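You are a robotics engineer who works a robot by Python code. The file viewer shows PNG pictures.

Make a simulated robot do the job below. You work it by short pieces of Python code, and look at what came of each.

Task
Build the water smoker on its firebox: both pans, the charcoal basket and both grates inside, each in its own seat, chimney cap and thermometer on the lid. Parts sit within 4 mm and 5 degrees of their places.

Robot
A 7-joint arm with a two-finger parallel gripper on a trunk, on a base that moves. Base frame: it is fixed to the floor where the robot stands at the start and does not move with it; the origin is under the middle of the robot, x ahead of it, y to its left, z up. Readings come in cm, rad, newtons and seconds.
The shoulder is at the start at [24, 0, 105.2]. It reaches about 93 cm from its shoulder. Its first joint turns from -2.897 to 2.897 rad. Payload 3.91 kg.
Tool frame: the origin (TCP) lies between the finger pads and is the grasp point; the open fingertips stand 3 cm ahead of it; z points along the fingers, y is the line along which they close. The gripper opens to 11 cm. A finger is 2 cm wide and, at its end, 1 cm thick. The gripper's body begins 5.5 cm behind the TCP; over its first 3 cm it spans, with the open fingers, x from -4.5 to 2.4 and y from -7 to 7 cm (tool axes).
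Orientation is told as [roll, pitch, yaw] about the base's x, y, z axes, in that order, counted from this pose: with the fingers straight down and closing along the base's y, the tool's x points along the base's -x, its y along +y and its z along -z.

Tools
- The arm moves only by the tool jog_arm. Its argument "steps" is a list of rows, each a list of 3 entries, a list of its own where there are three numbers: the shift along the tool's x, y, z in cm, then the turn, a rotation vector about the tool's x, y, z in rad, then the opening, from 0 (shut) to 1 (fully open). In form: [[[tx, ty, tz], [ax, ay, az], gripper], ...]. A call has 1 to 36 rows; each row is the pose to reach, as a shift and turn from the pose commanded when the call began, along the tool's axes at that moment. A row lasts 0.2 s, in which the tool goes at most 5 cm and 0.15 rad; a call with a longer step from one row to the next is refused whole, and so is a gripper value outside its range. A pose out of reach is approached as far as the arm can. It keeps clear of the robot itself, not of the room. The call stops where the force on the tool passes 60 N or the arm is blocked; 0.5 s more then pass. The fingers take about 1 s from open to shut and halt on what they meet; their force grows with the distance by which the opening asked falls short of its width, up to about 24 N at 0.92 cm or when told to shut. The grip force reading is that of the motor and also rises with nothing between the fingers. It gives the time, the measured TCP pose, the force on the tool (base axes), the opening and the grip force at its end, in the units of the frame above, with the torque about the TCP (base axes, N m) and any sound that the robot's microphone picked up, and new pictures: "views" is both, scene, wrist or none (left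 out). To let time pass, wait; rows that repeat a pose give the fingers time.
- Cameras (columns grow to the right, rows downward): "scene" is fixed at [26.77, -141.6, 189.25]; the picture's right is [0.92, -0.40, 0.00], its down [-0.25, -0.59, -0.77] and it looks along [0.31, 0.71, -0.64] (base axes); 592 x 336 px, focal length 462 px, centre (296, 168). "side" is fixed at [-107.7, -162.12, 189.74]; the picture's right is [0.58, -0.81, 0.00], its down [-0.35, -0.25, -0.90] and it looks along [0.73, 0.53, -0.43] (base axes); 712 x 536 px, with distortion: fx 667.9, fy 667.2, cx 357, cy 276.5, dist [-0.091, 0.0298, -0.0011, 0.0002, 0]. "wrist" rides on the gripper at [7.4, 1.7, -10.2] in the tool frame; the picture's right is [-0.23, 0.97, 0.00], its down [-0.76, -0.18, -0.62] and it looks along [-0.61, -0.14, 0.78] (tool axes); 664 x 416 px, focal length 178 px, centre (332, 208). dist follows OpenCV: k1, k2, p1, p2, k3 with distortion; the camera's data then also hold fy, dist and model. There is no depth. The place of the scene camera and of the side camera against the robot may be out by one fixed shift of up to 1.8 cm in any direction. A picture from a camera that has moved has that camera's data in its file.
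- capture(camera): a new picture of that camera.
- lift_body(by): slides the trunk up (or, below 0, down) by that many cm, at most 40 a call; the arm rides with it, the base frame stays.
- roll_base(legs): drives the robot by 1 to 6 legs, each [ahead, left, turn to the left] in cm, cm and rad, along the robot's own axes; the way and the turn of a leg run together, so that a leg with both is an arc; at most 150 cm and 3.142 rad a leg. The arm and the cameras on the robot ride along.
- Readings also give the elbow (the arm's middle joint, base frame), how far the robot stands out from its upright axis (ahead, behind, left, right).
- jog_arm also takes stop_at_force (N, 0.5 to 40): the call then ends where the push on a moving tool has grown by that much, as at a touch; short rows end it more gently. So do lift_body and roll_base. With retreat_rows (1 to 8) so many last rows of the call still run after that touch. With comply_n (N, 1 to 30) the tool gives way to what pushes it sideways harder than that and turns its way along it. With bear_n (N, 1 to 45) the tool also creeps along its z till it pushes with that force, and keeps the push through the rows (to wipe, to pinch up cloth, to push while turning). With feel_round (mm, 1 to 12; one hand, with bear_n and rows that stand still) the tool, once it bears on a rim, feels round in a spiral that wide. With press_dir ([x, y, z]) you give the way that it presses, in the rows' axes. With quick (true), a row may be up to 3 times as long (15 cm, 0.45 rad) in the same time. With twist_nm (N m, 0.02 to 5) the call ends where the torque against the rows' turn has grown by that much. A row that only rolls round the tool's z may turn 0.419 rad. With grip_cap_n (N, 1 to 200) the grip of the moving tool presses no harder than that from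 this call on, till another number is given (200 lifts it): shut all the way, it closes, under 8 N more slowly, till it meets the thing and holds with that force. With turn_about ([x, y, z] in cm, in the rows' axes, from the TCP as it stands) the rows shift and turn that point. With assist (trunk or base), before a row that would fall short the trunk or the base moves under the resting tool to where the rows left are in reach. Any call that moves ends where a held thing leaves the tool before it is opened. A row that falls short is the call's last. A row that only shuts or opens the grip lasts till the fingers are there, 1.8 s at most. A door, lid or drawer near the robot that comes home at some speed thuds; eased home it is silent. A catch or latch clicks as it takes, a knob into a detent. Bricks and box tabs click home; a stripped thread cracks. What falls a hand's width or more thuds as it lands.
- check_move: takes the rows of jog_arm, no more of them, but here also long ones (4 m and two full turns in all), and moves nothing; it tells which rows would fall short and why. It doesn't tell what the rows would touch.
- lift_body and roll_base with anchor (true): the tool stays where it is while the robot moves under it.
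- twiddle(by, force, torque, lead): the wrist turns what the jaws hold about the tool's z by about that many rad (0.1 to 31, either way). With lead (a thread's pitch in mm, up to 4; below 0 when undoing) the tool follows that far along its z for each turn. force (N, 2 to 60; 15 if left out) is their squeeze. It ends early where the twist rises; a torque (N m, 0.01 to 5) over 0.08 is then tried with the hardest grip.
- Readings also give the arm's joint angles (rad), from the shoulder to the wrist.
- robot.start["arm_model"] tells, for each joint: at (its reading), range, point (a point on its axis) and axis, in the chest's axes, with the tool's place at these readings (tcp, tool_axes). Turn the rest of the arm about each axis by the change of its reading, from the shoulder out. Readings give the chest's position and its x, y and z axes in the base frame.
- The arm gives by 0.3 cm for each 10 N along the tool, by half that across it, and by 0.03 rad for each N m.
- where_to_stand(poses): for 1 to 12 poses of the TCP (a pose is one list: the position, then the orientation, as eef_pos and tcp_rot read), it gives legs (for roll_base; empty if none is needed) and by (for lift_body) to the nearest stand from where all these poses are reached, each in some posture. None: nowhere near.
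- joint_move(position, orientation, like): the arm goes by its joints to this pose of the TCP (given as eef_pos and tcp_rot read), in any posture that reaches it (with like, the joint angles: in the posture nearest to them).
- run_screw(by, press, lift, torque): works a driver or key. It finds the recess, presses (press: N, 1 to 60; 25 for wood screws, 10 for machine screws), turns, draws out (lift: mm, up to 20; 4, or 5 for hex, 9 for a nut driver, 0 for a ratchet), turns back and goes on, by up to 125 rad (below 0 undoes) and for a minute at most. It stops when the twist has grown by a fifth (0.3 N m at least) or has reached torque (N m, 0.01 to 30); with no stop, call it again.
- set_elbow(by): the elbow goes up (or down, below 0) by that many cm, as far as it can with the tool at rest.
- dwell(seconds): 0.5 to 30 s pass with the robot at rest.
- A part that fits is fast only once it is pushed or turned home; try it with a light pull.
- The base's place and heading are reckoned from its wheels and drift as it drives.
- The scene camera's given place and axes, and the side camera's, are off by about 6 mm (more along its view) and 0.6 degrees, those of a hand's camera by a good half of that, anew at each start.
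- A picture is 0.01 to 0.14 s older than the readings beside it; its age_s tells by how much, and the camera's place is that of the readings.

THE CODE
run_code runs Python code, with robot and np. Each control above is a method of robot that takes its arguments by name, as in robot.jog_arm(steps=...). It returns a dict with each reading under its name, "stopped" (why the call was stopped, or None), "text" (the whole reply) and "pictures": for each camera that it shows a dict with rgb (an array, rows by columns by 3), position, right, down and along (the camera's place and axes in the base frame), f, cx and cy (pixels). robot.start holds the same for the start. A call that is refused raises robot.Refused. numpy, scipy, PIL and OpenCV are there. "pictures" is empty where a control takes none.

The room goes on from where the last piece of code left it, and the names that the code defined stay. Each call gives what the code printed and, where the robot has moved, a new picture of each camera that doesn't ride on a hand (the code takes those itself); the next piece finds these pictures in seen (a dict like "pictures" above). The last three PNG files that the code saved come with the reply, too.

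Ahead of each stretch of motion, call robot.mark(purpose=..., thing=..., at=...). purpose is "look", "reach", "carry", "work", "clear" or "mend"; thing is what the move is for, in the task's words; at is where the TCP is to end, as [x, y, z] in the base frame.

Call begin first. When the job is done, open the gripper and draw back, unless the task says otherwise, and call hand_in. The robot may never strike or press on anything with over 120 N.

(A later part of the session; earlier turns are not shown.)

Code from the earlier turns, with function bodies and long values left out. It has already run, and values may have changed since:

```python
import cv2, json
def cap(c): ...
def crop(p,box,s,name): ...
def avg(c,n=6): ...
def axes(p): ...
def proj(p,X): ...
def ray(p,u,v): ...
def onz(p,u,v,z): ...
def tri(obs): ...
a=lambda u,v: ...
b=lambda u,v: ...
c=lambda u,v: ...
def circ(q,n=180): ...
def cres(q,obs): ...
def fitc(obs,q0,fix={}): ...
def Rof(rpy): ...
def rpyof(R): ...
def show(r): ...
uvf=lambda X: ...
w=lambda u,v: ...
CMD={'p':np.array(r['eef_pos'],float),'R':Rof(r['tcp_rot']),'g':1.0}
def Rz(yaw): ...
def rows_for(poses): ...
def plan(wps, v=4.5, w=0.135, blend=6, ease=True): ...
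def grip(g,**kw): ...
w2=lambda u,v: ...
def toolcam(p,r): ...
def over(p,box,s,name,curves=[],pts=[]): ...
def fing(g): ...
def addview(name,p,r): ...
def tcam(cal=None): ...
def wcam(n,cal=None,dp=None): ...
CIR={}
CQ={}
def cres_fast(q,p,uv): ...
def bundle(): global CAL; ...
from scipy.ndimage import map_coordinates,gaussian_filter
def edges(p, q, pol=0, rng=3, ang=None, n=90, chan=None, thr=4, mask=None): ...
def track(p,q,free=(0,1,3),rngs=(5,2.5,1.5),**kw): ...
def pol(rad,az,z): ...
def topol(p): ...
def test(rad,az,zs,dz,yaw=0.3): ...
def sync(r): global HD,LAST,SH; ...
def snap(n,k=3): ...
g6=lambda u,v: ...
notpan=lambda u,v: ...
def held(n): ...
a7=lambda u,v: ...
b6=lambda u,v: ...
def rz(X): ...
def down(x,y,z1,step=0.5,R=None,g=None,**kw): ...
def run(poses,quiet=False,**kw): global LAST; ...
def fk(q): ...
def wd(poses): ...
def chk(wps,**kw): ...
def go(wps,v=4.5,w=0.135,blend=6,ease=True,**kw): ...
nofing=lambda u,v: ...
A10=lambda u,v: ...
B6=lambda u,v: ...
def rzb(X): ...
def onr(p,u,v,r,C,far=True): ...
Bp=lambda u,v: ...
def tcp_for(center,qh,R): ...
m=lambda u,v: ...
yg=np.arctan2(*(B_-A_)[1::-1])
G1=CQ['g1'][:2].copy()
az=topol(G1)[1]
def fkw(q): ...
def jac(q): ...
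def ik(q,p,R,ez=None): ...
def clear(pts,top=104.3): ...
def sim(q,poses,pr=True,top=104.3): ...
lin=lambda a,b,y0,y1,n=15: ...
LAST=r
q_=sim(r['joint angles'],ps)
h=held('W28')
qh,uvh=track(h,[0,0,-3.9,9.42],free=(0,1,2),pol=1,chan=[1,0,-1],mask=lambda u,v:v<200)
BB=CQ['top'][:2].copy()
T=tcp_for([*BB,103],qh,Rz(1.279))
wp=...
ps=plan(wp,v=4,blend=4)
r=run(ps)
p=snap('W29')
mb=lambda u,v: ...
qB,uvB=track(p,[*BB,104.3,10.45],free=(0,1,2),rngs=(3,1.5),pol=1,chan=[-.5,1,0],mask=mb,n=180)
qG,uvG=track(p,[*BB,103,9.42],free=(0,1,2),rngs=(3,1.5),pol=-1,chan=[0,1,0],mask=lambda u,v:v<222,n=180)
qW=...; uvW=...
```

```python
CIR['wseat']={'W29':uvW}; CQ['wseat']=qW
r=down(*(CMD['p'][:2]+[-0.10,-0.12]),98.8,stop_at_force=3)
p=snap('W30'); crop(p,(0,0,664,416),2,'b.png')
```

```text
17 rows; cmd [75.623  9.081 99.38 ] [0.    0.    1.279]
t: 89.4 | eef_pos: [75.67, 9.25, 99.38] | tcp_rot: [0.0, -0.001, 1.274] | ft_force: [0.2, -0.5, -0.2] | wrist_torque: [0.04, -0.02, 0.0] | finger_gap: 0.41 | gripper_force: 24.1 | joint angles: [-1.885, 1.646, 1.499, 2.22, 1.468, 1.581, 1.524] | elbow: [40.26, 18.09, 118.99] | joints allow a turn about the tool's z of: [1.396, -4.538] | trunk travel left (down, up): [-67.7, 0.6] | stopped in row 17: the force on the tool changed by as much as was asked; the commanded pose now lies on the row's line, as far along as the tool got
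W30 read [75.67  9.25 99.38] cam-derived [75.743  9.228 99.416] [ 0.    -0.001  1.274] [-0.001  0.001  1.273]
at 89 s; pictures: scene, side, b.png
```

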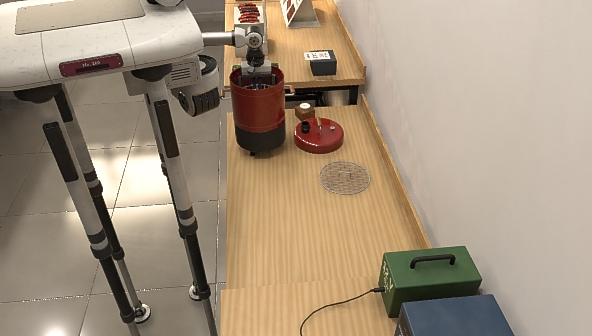

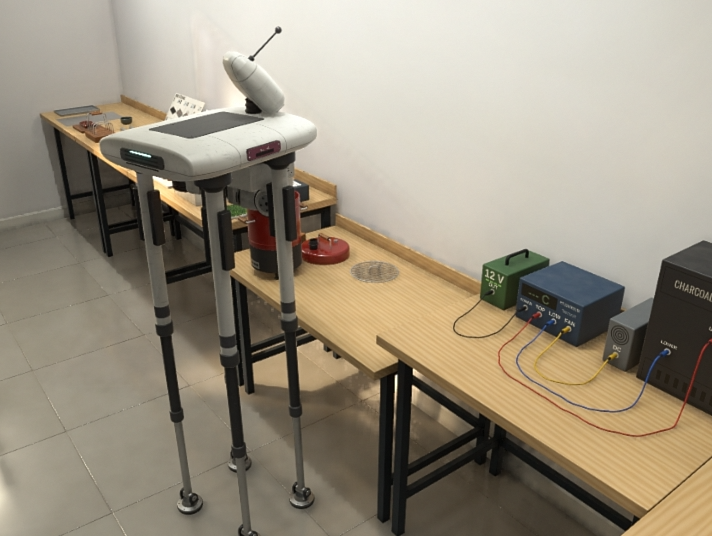

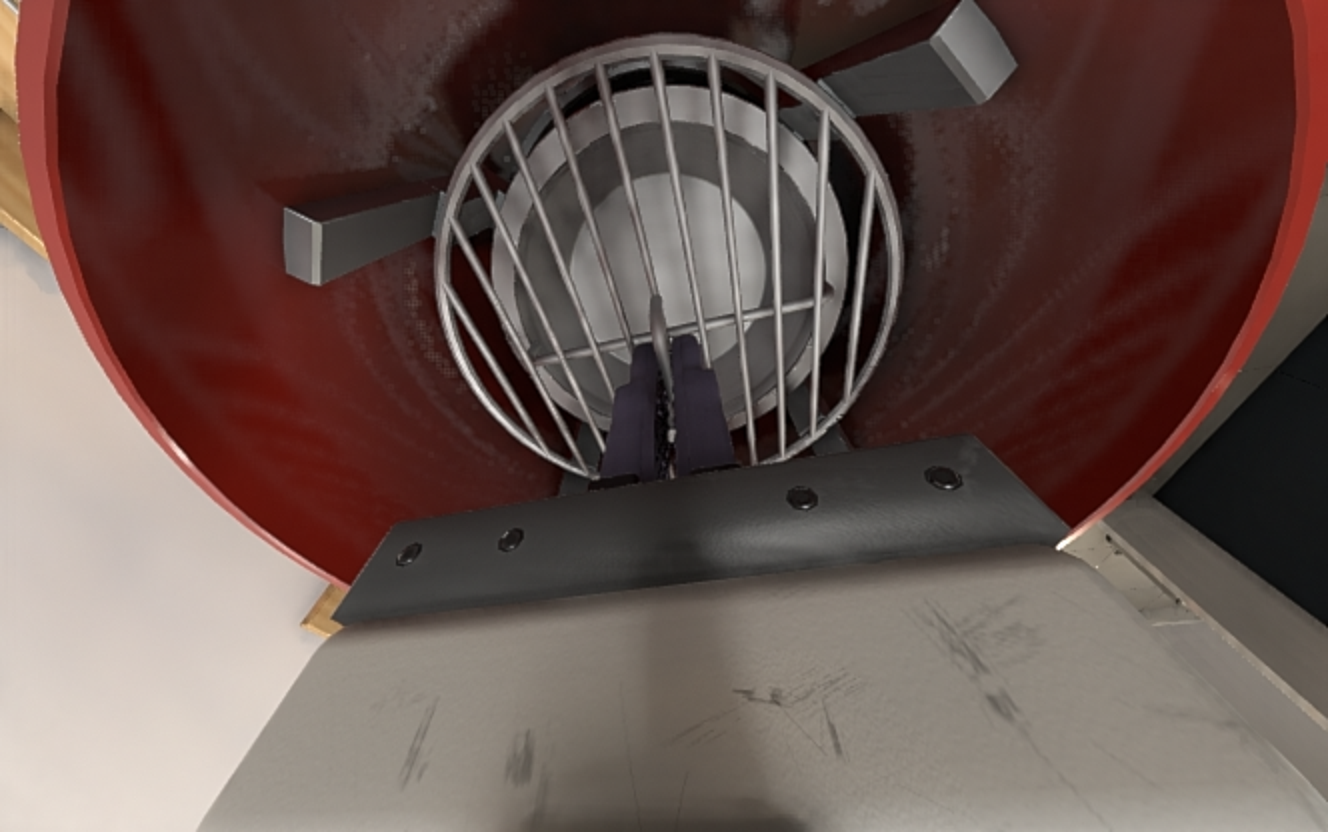

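```python
qB,uvB=track(p,[*BB,104.3,10.45],free=(0,1,2),rngs=(6,3,1.5),pol=1,chan=[-.5,1,0],mask=lambda u,v:v<255,n=180); CIR['top']['W30']=uvB
qG,uvG=track(p,[*BB,95.5,9.42],free=(0,1,2),rngs=(3,1.5),pol=-1,chan=[0,1,0],mask=lambda u,v:v<222,n=180)
qW,uvW=track(p,[*BB,92.1,8.65],free=(0,1,2),rngs=(3,1.5),pol=-1,chan=[0,1,0],mask=lambda u,v:not(295<u<370 and v>165),n=180); CIR['wseat']['W30']=uvW
p26=wcam('W26'); A_=onz(p26,27/2,226/2,72.3);B_=onz(p26,385/2,328/2,72.3); print(np.arctan2(*(B_-A_)[1::-1]))
A_=onz(p26,182/2,373/2,74.4);B_=onz(p26,264/2,389/2,74.4); print(A_,B_,np.arctan2(*(B_-A_)[1::-1]))
def ortho(p,C,z,half,res=40):
    g=np.linspace(-half,half,int(2*half*res)); X,Y=np.meshgrid(C[0]+g,C[1]-g); uv=proj(p,np.stack([X,Y,np.full_like(X,z)],-1))-.5
    return cv2.remap(p['rgb'],uv[...,0].astype('f4'),uv[...,1].astype('f4'),cv2.INTER_CUBIC)
G2=np.array([98.23,-24.5])
o=ortho(p26,G2,72.3,6)[...,2].astype(float); gy,gx=np.gradient(gaussian_filter(o,2)); a_=.5*np.arctan2(2*(gx*-gy).sum(),(gx*gx-gy*gy).sum()); y2=(a_+np.pi/2)%np.pi; print('wires',y2)
wp=[([*CMD['p'][:2],112],1.279,.3),([88,-12,109],1.9,.35),([*G2,92],y2,.35),([*G2,81],y2,.33)]
chk(wp,blend=4); q_=sim(LAST['joint angles'],plan(wp+[([*G2,76],y2,.3)],blend=4))
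```

```text
track [ 75.721   9.145 104.213  10.45 ] 38 / 40 rms 0.15
 track [75.702  9.214 95.475  9.42 ] 101 / 120 rms 0.31
 track [75.611  9.244 92.089  8.65 ] 119 / 128 rms 0.25
2.6178379978628117
[ 99.934 -25.177  74.4  ] [ 96.3   -23.391  74.4  ] 2.6846268031725273
wires 2.6454398109170523
18 every row is in reach wrist dist 38.4 52.7
[ 75.6   9.1 101.1] elbow [ 40.6  17.9 120. ] clear 16.9 [-1.89  1.67  1.46  2.22  1.43  1.6   1.52]
[ 75.6   9.1 104.6] elbow [ 40.7  17.7 121.7] clear 19.8 [-1.89  1.71  1.38  2.2   1.35  1.64  1.53]
[ 75.7   9.  109. ] elbow [ 40.9  17.3 123.9] clear 23.3 [-1.88  1.76  1.29  2.16  1.25  1.7   1.53]
[ 77.2   6.4 111.6] elbow [ 43.2  17.2 126. ] clear 25.3 [-1.82  1.82  1.24  2.14  1.18  1.7   1.38]
[ 79.4   2.6 111.1] elbow [ 46.5  17.1 127.4] clear 25.3 [-1.72  1.86  1.27  2.16  1.16  1.65  1.17]
[ 81.6  -1.1 110.5] elbow [ 50.2  16.6 128.8] clear 25.4 [-1.62  1.9   1.31  2.17  1.15  1.59  0.96]
[ 83.8  -4.9 110. ] elbow [ 54.   15.6 130.1] clear 24.7 [-1.51  1.95  1.35  2.15  1.14  1.54  0.76]
[ 86.   -8.6 109.5] elbow [ 58.   14.1 131.2] clear 24.2 [-1.38  1.98  1.4   2.12  1.13  1.49  0.57]
[ 88.2 -12.1 108.1] elbow [ 61.8  12.4 131.8] clear 23.7 [-1.26  2.01  1.47  2.09  1.14  1.44  0.38]
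[ 90.2 -14.6 105.4] elbow [ 65.   10.8 131.6] clear 23.0 [-1.14  2.01  1.56  2.06  1.17  1.38  0.2 ]
[ 92.  -16.8 102.4] elbow [ 68.1   9.2 130.8] clear 22.2 [-1.04  2.    1.66  2.02  1.21  1.32  0.03]
[ 93.8 -19.   99.4] elbow [ 71.    7.3 129.6] clear 21.2 [-0.93  1.97  1.75  1.97  1.25  1.27 -0.13]
[ 95.6 -21.3  96.4] elbow [ 73.8   5.3 128.1] clear 20.0 [-0.83  1.93  1.82  1.9   1.29  1.23 -0.29]
[ 97.3 -23.4  93.2] elbow [ 76.2   3.2 126.3] clear 18.7 [-0.73  1.89  1.9   1.83  1.33  1.19 -0.44]
[ 98.2 -24.5  89.1] elbow [ 77.9   1.8 123.9] clear 16.7 [-0.67  1.82  1.96  1.77  1.38  1.14 -0.52]
[ 98.2 -24.5  84.7] elbow [ 78.8   1.3 121.4] clear 14.2 [-0.64  1.76  2.03  1.74  1.45  1.09 -0.54]
[ 98.2 -24.5  80.3] elbow [ 79.5   0.7 118.8] clear 11.8 [-0.61  1.69  2.09  1.7   1.51  1.04 -0.55]
[ 98.2 -24.5  77.4] elbow [ 79.8   0.2 116.9] clear 10.3 [-0.59  1.64  2.13  1.66  1.54  1.01 -0.55]
[ 98.2 -24.5  76. ] elbow [ 80.   -0.1 116. ] clear 9.6 [-0.58  1.62  2.14  1.64  1.56  1.   -0.55]
at 89 s; pictures: scene, side
```

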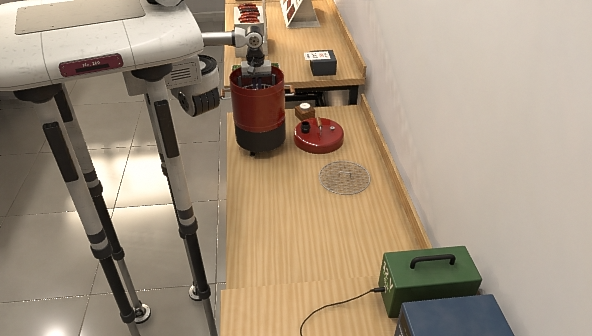

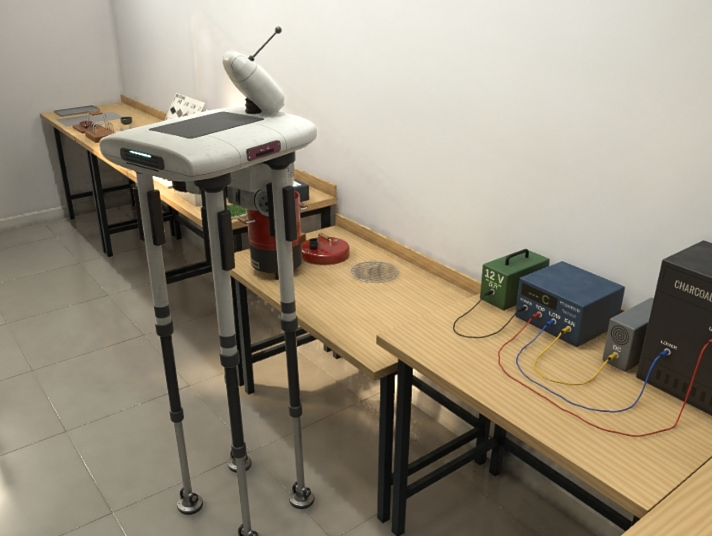

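```python
robot.mark(purpose='clear',thing='lower grate',at=[75.7,9.2,110])
grip(0.27,quiet=True)
robot.mark(purpose='reach',thing='upper grate',at=[*G2,76.1])
wp=[([*CMD['p'][:2],112],1.279,.3),([88,-12,109],1.9,.35),([*G2,94],y2,.35),([*G2,86],y2,.33)]
r=go(wp,blend=4)
p=snap('W31'); crop(p,(0,0,664,416),2,'b.png')
q_,uv=track(p,CQ['g2'],rngs=(4,2,1.5),pol=1,chan=[1,0,-1.0],n=120,mask=lambda u,v:v<170); CIR['g2']['W31']=uv
q_=sim(r['joint angles'],plan([([*G2,76],y2,.3)]))
```

```text
17 every row is in reach wrist dist 38.4 51.5
17 rows; cmd [ 98.23 -24.5   86.  ] [0.    0.    2.645]
t: 94.0 | eef_pos: [98.05, -24.35, 85.89] | tcp_rot: [0.003, -0.002, 2.641] | ft_force: [-1.2, -0.2, 0.2] | wrist_torque: [-0.04, 0.01, 0.03] | finger_gap: 3.74 | gripper_force: 0.0 | joint angles: [-0.705, 1.642, 1.881, 1.758, 1.553, 1.251, -0.543] | elbow: [77.81, 3.38, 117.71] | joints allow a turn about the tool's z of: [3.491, -2.443] | trunk travel left (down, up): [-67.7, 0.6]
W31 read [ 98.05 -24.35  85.89] cam-derived [ 98.076 -24.282  85.968] [ 0.003 -0.002  2.641] [ 0.004 -0.001  2.642]
 track [ 98.004 -24.418  72.117  10.092] 77 / 77 rms 0.19
[ 98.2 -24.5  84.7] elbow [ 78.    3.1 117. ] clear 10.6 [-0.7   1.63  1.9   1.74  1.57  1.24 -0.55]
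[ 98.2 -24.5  82.2] elbow [ 78.3   2.8 115.6] clear 9.2 [-0.69  1.59  1.93  1.72  1.61  1.21 -0.55]
[ 98.2 -24.5  79.1] elbow [ 78.5   2.3 113.8] clear 7.5 [-0.67  1.54  1.98  1.68  1.65  1.17 -0.55]
[ 98.2 -24.5  77. ] elbow [ 78.6   1.9 112.6] clear 6.4 [-0.66  1.51  2.    1.65  1.67  1.15 -0.54]
[ 98.2 -24.5  76. ] elbow [ 78.7   1.7 112. ] clear 5.8 [-0.65  1.5   2.01  1.64  1.68  1.14 -0.54]
at 94 s; pictures: scene, side, b.png
```

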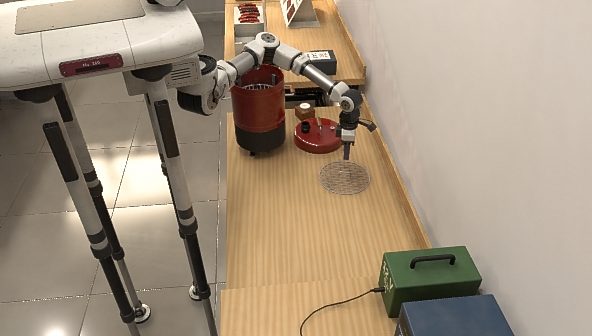

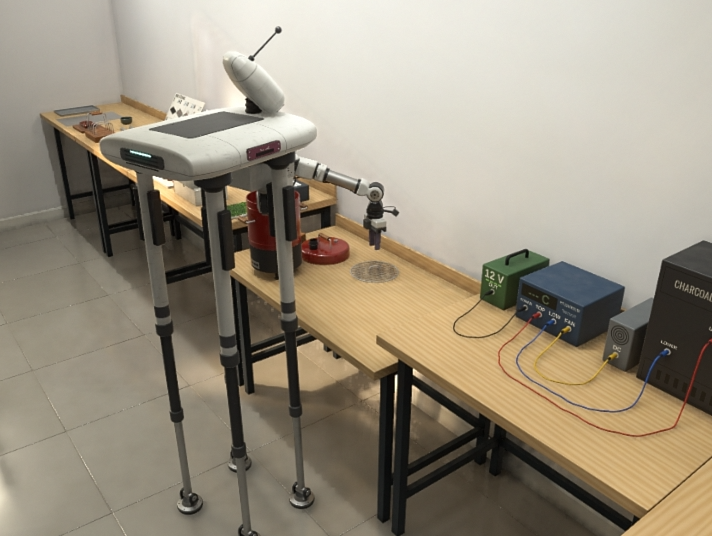

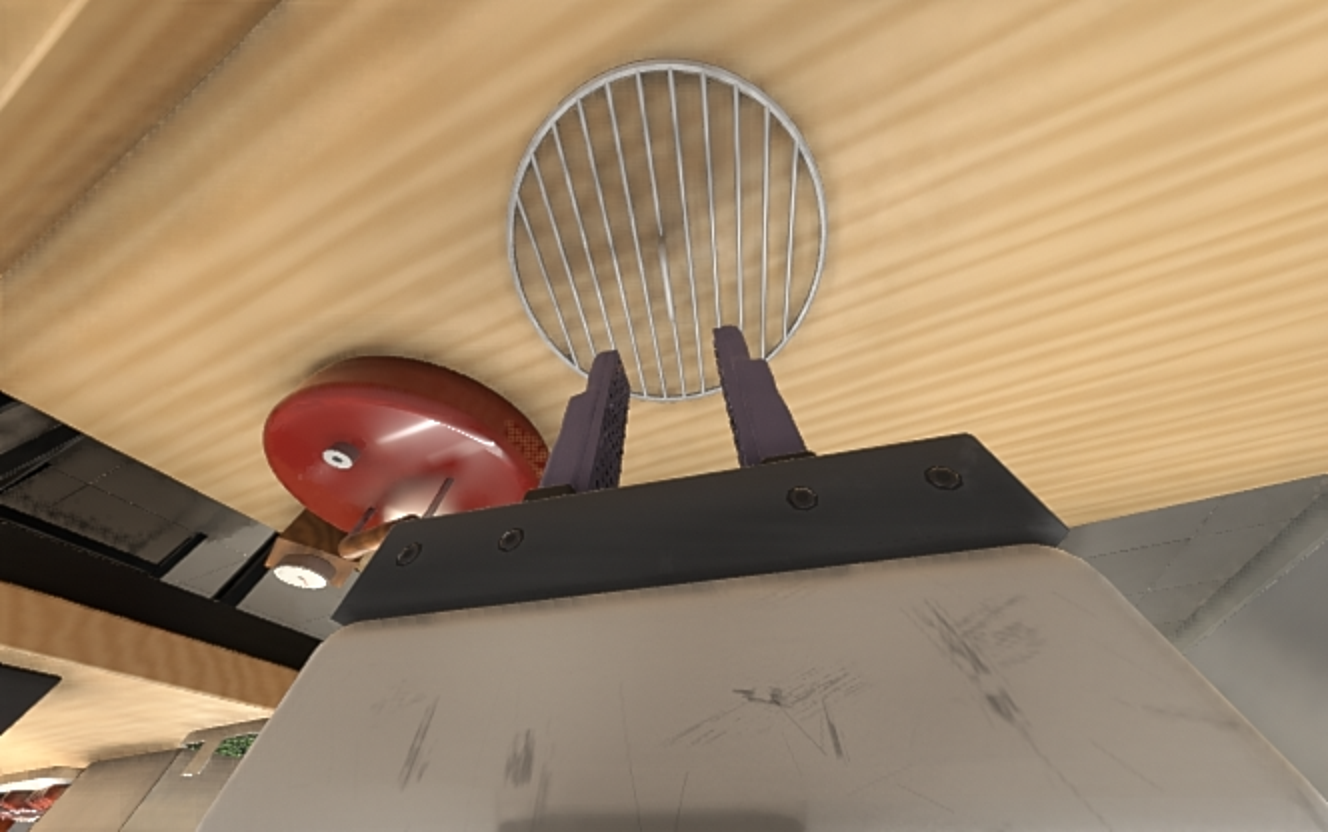

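```python
r=robot.set_elbow(by=9); LAST=r; print(r['elbow'],r['joint angles'],r['eef_pos'])
r=go([([98.2,-24.6,76.1],y2,.24)],v=4); print(clear(fkw(r['joint angles'])[0]))
r=grip(0)
p=snap('W32'); h=held('W32'); qh,uvh=track(h,[0,0,-3.9,10.08],free=(0,1,2),pol=1,chan=[1,0,-1],mask=lambda u,v:v<200)
crop(p,(0,0,664,416),2,'b.png')
```

```text
[79.02, -1.34, 127.05] [-0.562, 1.929, 2.178, 1.759, 1.26, 0.939, -0.485] [98.04, -24.39, 85.93]
5 every row is in reach wrist dist 51.8 54.2
5 rows; cmd [ 98.2 -24.6  76.1] [0.    0.    2.645]
t: 96.5 | eef_pos: [97.95, -24.57, 76.32] | tcp_rot: [0.006, -0.004, 2.64] | ft_force: [0.4, -1.3, -0.2] | wrist_torque: [0.01, 0.0, 0.0] | finger_gap: 2.71 | gripper_force: 0.0 | joint angles: [-0.511, 1.716, 2.255, 1.642, 1.435, 0.885, -0.534] | elbow: [80.91, -1.8, 119.01] | joints allow a turn about the tool's z of: [3.491, -2.618] | trunk travel left (down, up): [-67.7, 0.6]
12.749826293405167
1 rows; cmd [ 98.2 -24.6  76.1] [0.    0.    2.645]
t: 97.5 | eef_pos: [97.93, -24.58, 76.33] | tcp_rot: [0.006, -0.004, 2.64] | ft_force: [-0.4, 0.0, -0.4] | mean force: [-0.14, 0.08, 0.09] | wrist_torque: [-0.02, 0.0, -0.03] | finger_gap: 0.43 | gripper_force: 24.3 | joint angles: [-0.511, 1.716, 2.255, 1.642, 1.435, 0.887, -0.534] | elbow: [80.91, -1.8, 119.01] | joints allow a turn about the tool's z of: [3.491, -2.618] | trunk travel left (down, up): [-67.7, 0.6]
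W32 read [ 97.93 -24.58  76.33] cam-derived [ 98.223 -24.609  76.232] [ 0.006 -0.004  2.64 ] [ 0.005 -0.003  2.643]
 track [-0.121  0.028 -3.967 10.08 ] 51 / 52 rms 0.23
at 98 s; pictures: scene, side, b.png
```

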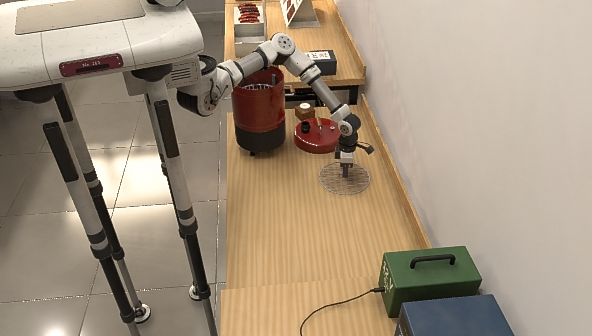

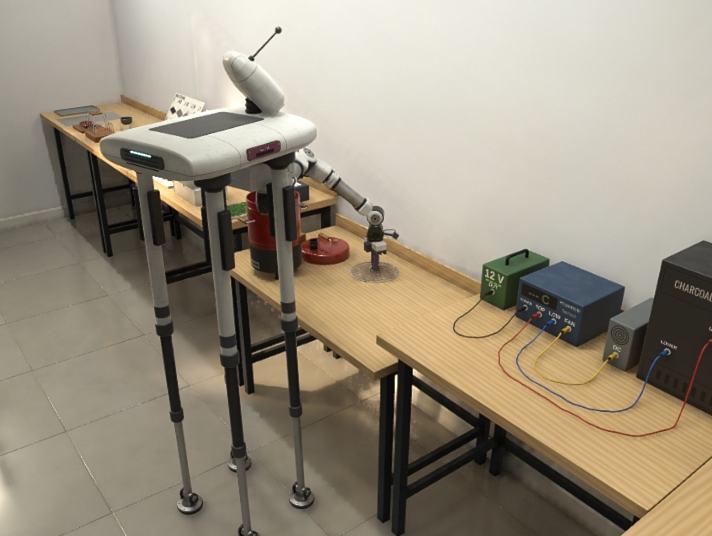

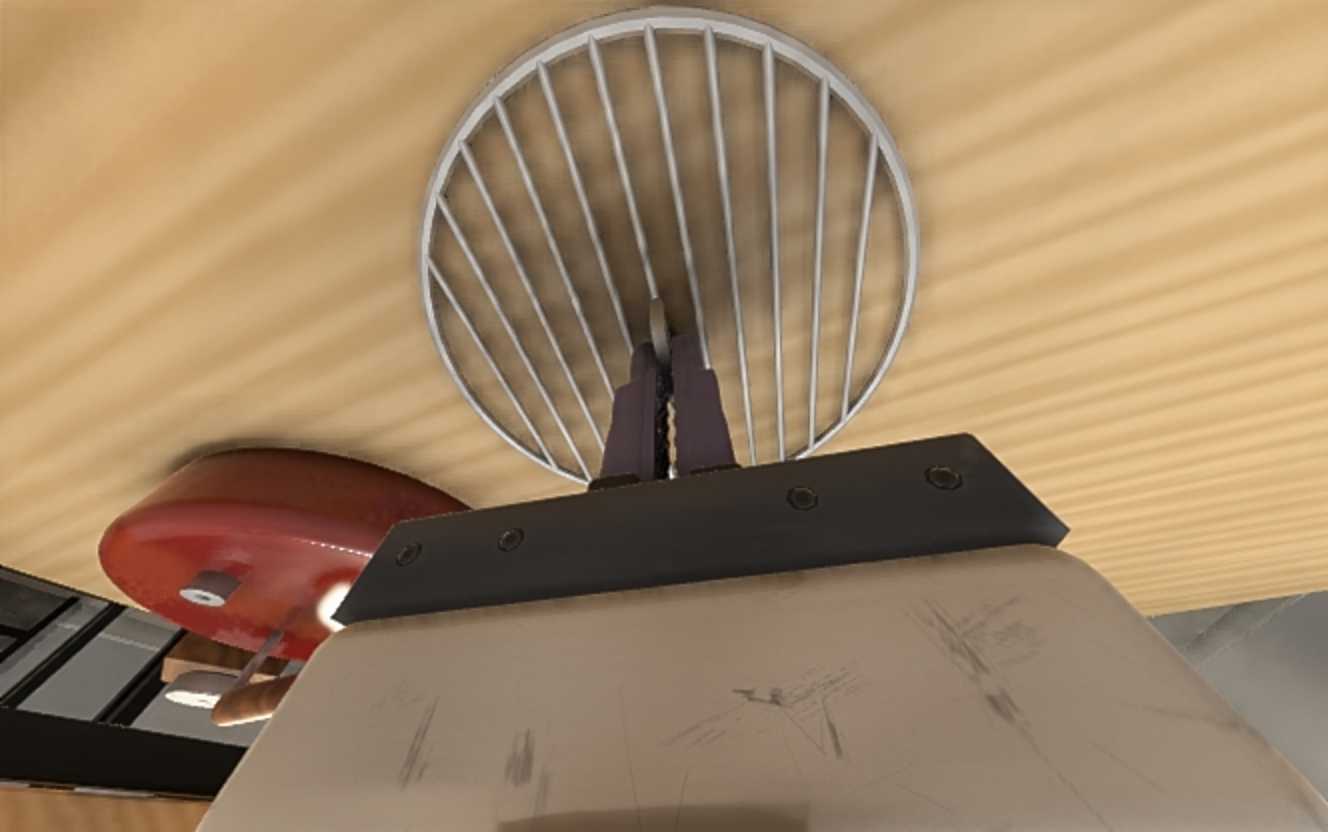

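```python
BB=np.array([75.73,9.14]); T=tcp_for([*BB,105.6],qh,Rz(2.85)); print(T)
robot.mark(purpose='carry',thing='upper grate',at=[*BB,104.8])
r=go([([98,-24.5,90],y2,0),([90,-15,113],2.75,0),([T[0],T[1],113],2.85,0),(T,2.85,0)],v=4,blend=4)
p=snap('W33'); crop(p,(0,0,664,416),2,'b.png')
crop(p,(180,0,490,255),4,'a.png')
```

```text
[ 75.838   9.079 109.567]
20 every row is in reach wrist dist 40.6 53.7
20 rows; cmd [ 75.838   9.079 109.567] [0.   0.   2.85]
t: 102.0 | eef_pos: [75.74, 9.05, 109.63] | tcp_rot: [0.004, 0.0, 2.844] | ft_force: [-0.5, 0.1, -1.4] | wrist_torque: [0.02, 0.01, 0.01] | finger_gap: 0.42 | gripper_force: 23.7 | joint angles: [-1.871, 1.768, 1.274, 2.14, 1.239, 1.709, -0.03] | elbow: [40.92, 17.22, 124.24] | joints allow a turn about the tool's z of: [2.967, -1.222] | trunk travel left (down, up): [-67.7, 0.6]
W33 read [ 75.74   9.05 109.63] cam-derived [ 76.096   9.152 109.647] [0.004 0.    2.844] [ 0.004 -0.001  2.843]
at 102 s; pictures: scene, side, b.png, a.png
```

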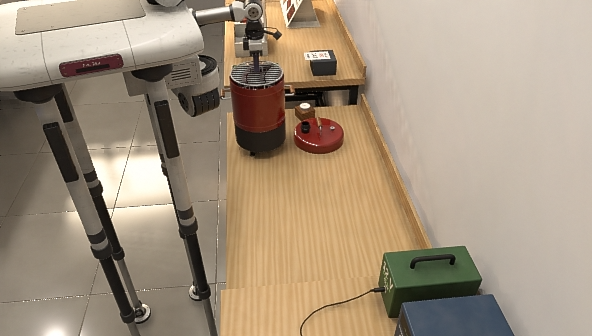

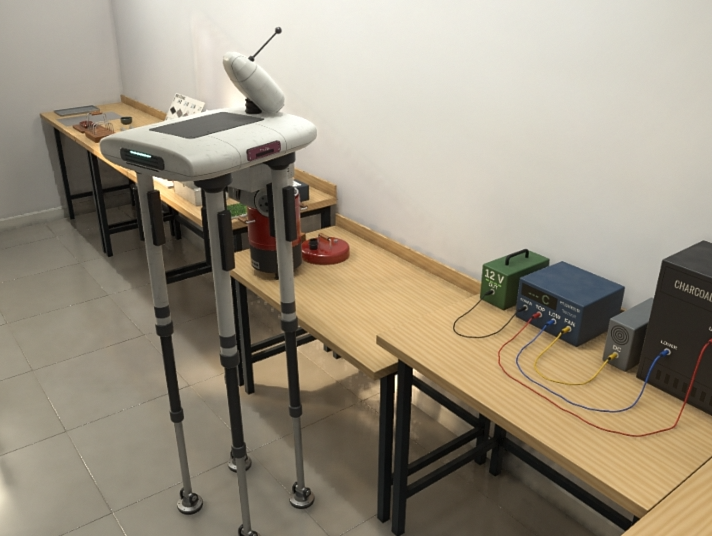

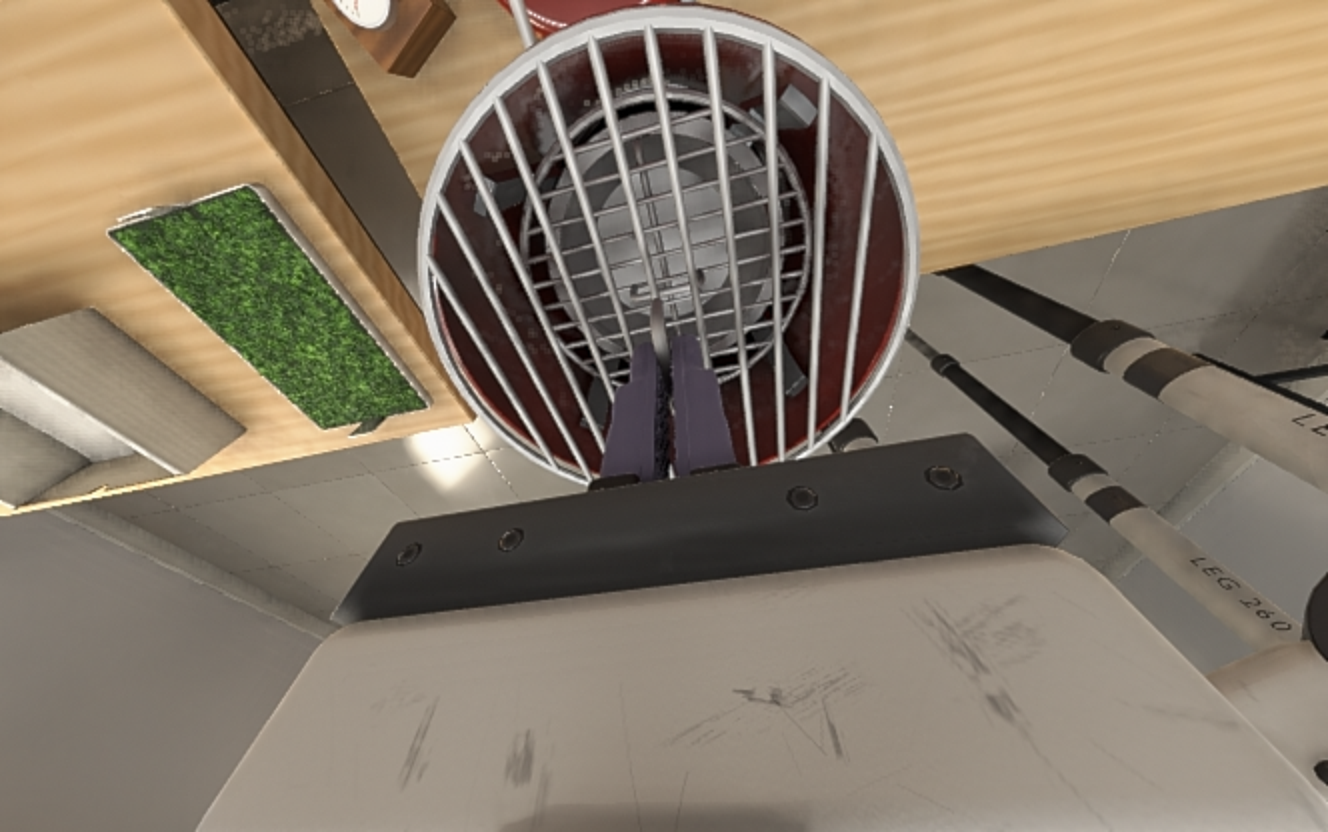

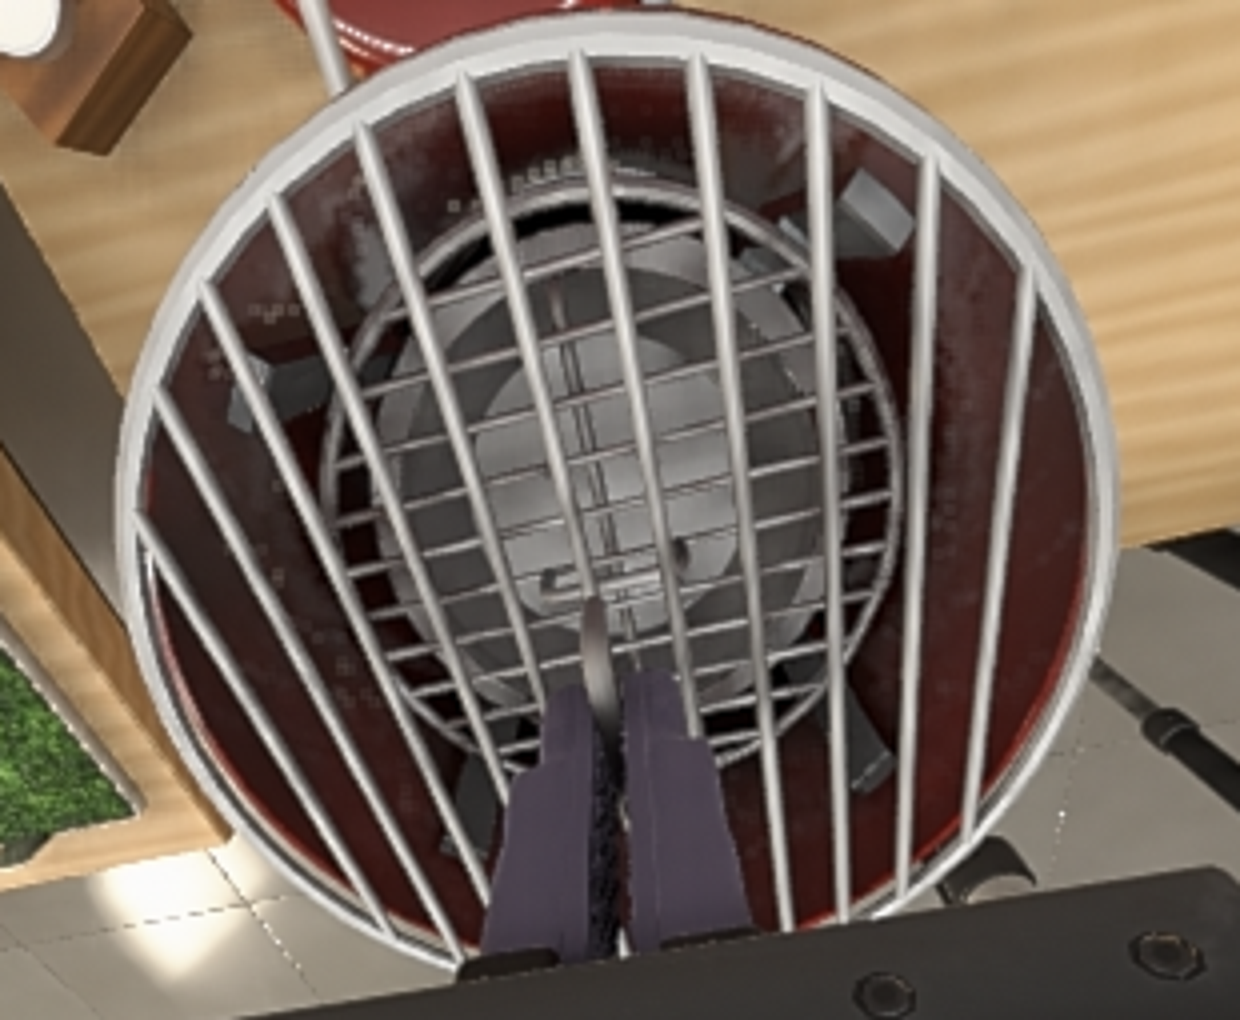

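```python
qG,uvG=track(p,[*BB,105.6,10.08],free=(0,1,2),rngs=(3,1.5),pol=1,chan=[1,0,-1],mask=lambda u,v:v<200,n=180)
qI,uvI=track(p,[*BB,104.28,10.2],free=(0,1),rngs=(2,1.5),pol=1,chan=[1,-1,0],mask=lambda u,v:150<v<232 and not(295<u<375),n=240,thr=3)
qL,uvL=track(p,[*BB,95.5,9.42],free=(0,1,2),rngs=(2,1.5),pol=-1,chan=[0,1,0],mask=lambda u,v:not(295<u<370 and v>165),n=180)
over(p,(200,110,470,250),5,'a.png',[proj(p,circ([*BB,104.28,r_])) for r_ in(10.2,10.45)])
over(p,(240,0,460,90),6,'b.png',[proj(p,circ([*BB,104.28,r_])) for r_ in(10.45,)])
```

```text
track [ 75.811   9.137 105.704  10.08 ] 90 / 93 rms 0.24
 track [ 76.08   8.89 104.28  10.2 ] 56 / 70 rms 0.27
 track [75.652  9.212 95.372  9.42 ] 79 / 95 rms 0.29
at 102 s; pictures: a.png, b.png
```

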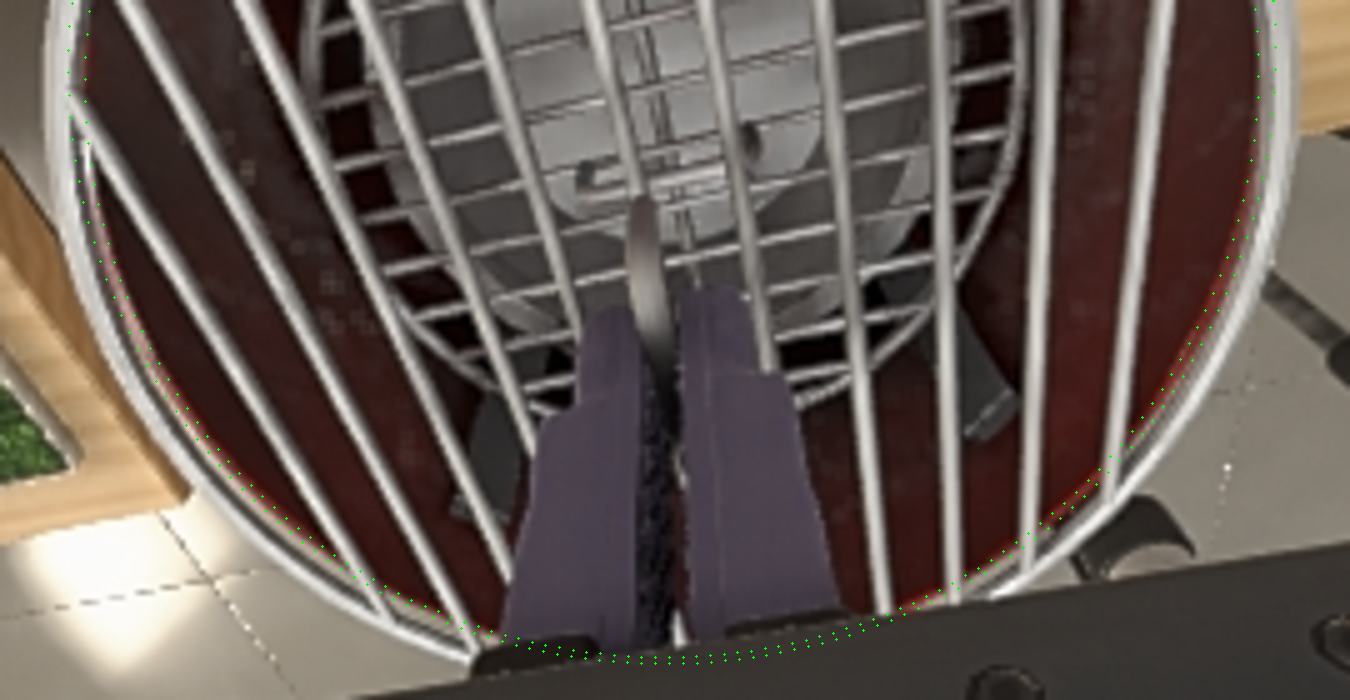

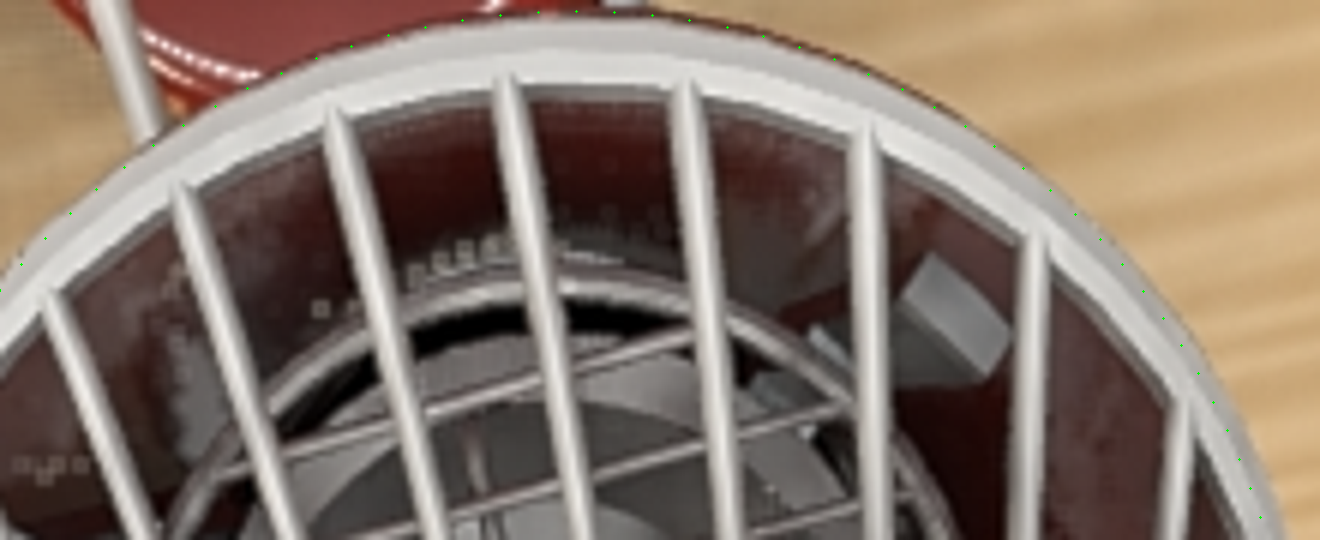

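```python
r=down(*(CMD['p'][:2]+[-0.04,0.0]),104.1,stop_at_force=3)
p=snap('W34'); crop(p,(0,0,664,416),2,'b.png')
```

```text
11 rows; cmd [ 75.798   9.079 104.95 ] [0.   0.   2.85]
t: 104.8 | eef_pos: [75.74, 9.25, 104.95] | tcp_rot: [0.006, 0.0, 2.844] | ft_force: [0.3, 0.2, -0.2] | wrist_torque: [0.0, 0.08, 0.02] | finger_gap: 0.42 | gripper_force: 24.2 | joint angles: [-1.878, 1.714, 1.374, 2.183, 1.335, 1.649, -0.038] | elbow: [40.79, 17.84, 121.85] | joints allow a turn about the tool's z of: [2.967, -2.094] | trunk travel left (down, up): [-67.6, 0.6] | stopped in row 11: the force on the tool changed by as much as was asked; the commanded pose now lies on the row's line, as far along as the tool got
W34 read [ 75.74   9.25 104.95] cam-derived [ 75.948   9.116 104.925] [0.006 0.    2.844] [ 0.006 -0.001  2.846]
at 105 s; pictures: scene, side, b.png
```

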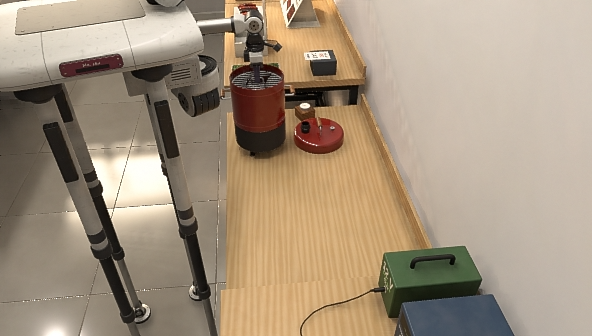

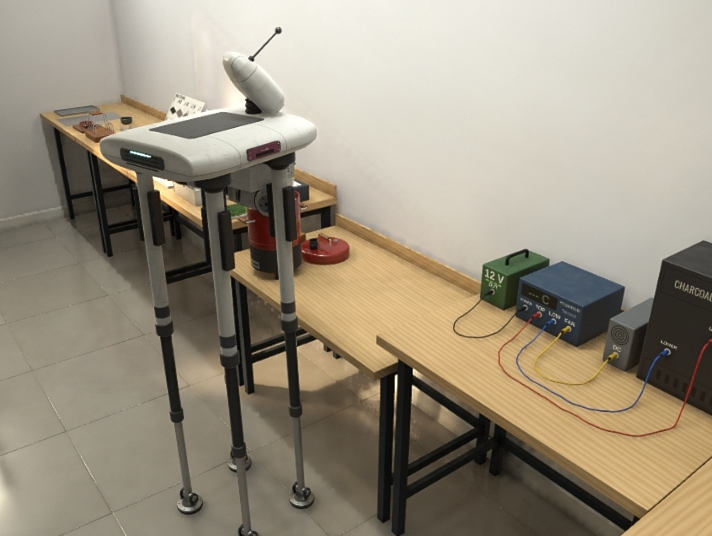

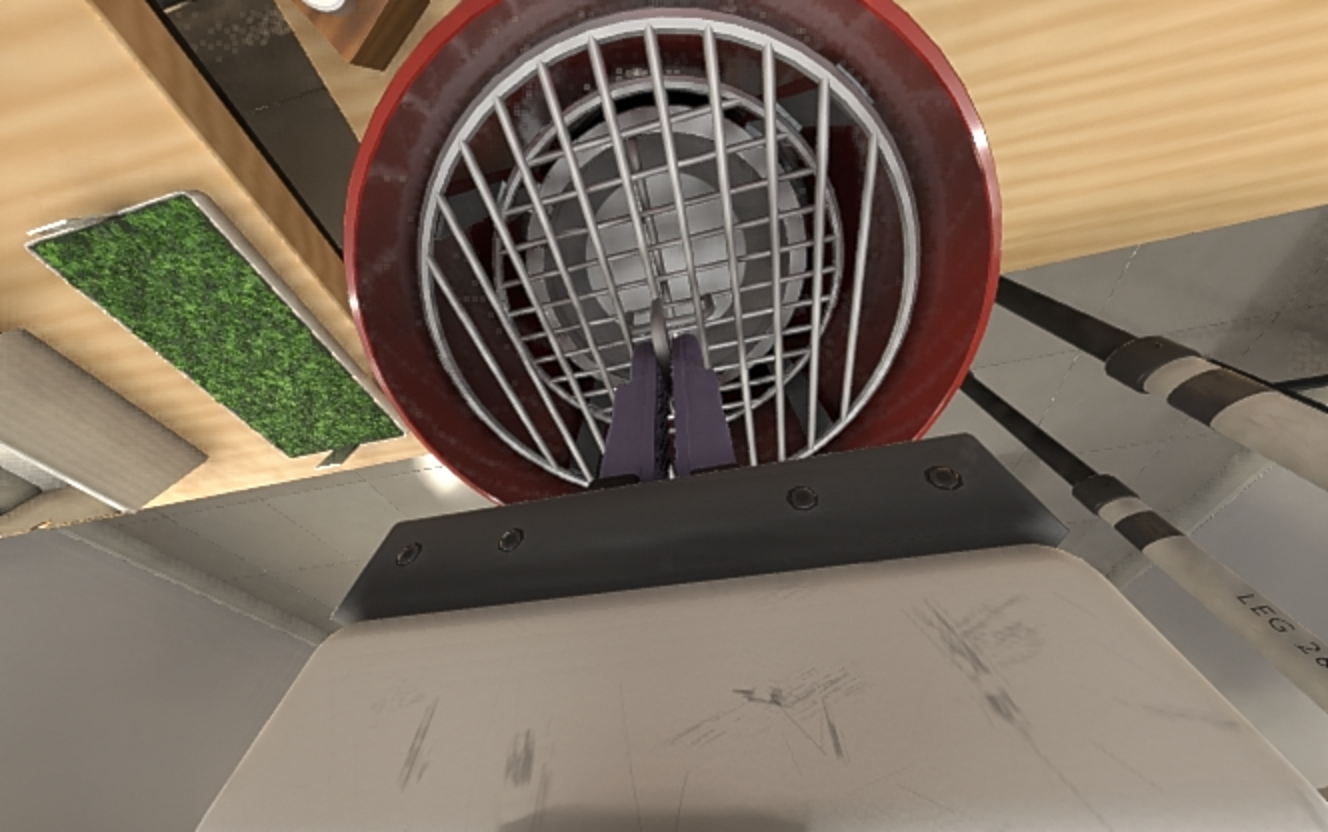

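```python
qB,uvB=track(p,[*BB,104.3,10.45],free=(0,1,2),rngs=(4,1.5),pol=1,chan=[-.5,1,0],mask=lambda u,v:v<215,n=180); CIR['top']['W34']=uvB
qG,uvG=track(p,[*BB,101,10.08],free=(0,1,2),rngs=(3,1.5),pol=-1,chan=[0,1,0],mask=lambda u,v:v<222,n=180)
c13,c14,c18,c19,c31,c32=[wcam(n) for n in('W13','W14','W18','W19','W31','W32')]
t2=lambda *o:tri([(p_,u/2,v/2) for p_,u,v in o])
print('port',t2((c18,473,297),(c19,460,302),(c31,337,458),(c32,202,597)))
print('chimney top',t2((c13,400,374),(c14,364,409)))
print('handle end A',t2((c13,292,355),(c14,236,387),(c18,499,260),(c19,485,264)))
print('handle end B',t2((c13,365,428),(c14,331,466),(c18,532,330),(c19,522,337)))
print('thermo',t2((wcam('W6'),926,426),(c31,300,577),(wcam('W22'),366,3)))
def scan(P_,yaw,top,q0):
    q_=sim(q0,lin(CMD['p']+[0,0,8],np.array(P_)+[0,0,25],2.85,yaw)+lin(np.array(P_)+[0,0,25],P_,yaw,yaw),False)
    for ez in np.arange(114,138,3):
        q2=ik(q_,np.array(P_),Rz(yaw),ez); pts,_,t,_=fkw(q2); print(ez,pts[3].round(1),clear(pts,top).round(1),q2.round(2),np.linalg.norm(t-P_).round(2))
scan([100.3,3.8,82.5],1.28,104.3,LAST['joint angles'])
scan([102.1,21.9,80.3],1.28,104.3,LAST['joint angles'])
crop(c13,(95,90,295,260),6,'a.png'); crop(c32,(40,215,250,375),6,'b.png')
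```

```text
track [ 75.714   9.136 104.215  10.45 ] 53 / 67 rms 0.23
 track [ 75.71    9.208 100.97   10.08 ] 100 / 111 rms 0.27
port (array([105.59,   1.24,  77.31]), [array([-0.2, -0.2]), array([0.1, 0.1]), array([-0.2,  0.6]), array([ 0.5, -0.9])])
chimney top (array([94.37,  4.48, 80.44]), [array([-0.1, -0. ]), array([0.1, 0. ])])
handle end A (array([99.02, -0.1 , 80.54]), [array([-0.1, -0.3]), array([0.4, 0.6]), array([-0.4, -0.2]), array([ 0.2, -0. ])])
handle end B (array([101.11,   6.26,  80.38]), [array([0.6, 0.2]), array([-0.2,  0.2]), array([-0.3, -0.3]), array([ 0. , -0.1])])
thermo (array([101.6 ,  21.86,  77.36]), [array([ 1.9, -0.5]), array([ 1.9, -0.5]), array([-1.9, -4.5])])
114 [ 67.2  13.5 114. ] 3.4 [-1.12  1.55  1.88  1.49  1.57  1.26  1.48] 0.0
117 [ 68.2  12.9 117. ] 4.5 [-1.08  1.64  1.99  1.49  1.46  1.16  1.48] 0.0
120 [ 69.4  11.8 120. ] 5.7 [-1.03  1.73  2.11  1.49  1.34  1.06  1.5 ] 0.0
123 [ 70.8  10.1 123. ] 6.9 [-0.96  1.83  2.25  1.49  1.19  0.95  1.54] 0.0
126 [ 72.6   7.5 126. ] 8.3 [-0.87  1.93  2.43  1.49  0.99  0.83  1.62] 0.0
129 [ 75.2   3.  129. ] 9.7 [-0.7   2.03  2.69  1.49  0.66  0.69  1.81] 0.0
132 [ 78.2  -5.  132.1] 12.2 [-0.39  2.13  3.15  1.5  -0.02  0.55  2.25] 2.89
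135 [ 67.3   5.7 136.4] 20.1 [-0.97  2.24  2.36  1.51  1.11  0.49  1.42] 24.25
114 [ 70.1  11.5 114. ] 3.8 [-1.01  1.57  2.12  0.86  1.2   1.16  2.08] 0.0
117 [ 72.1   9.9 117. ] 5.3 [-0.92  1.67  2.43  0.86  0.86  1.04  2.16] 0.0
120 [ 77.2   4.  120. ] 7.2 [-0.64  1.78  3.13  0.87  0.02  0.91  2.48] 0.01
123 [ 75.    5.9 123.3] 10.6 [-0.75  1.87  2.83  0.93  0.44  0.82  2.3 ] 6.55
126 [ 70.9   9.  126.1] 12.4 [-0.93  1.93  2.44  1.16  0.84  0.9   2.07] 10.25
129 [ 26.9 -46.4 114.7] 29.0 [21.    1.62 -3.55  9.46 21.7   7.78 22.95] 68.28
132 [ 49.3 -25.3 151.3] 29.9 [  4.12   3.33  29.98   5.   -20.98  -1.23   2.59] 95.17
135 [ 23.6 -37.7  99.1] 29.9 [ -3.92   1.15  27.48  16.39 -45.34  11.62  -9.53] 76.32
at 105 s; pictures: a.png, b.png
```

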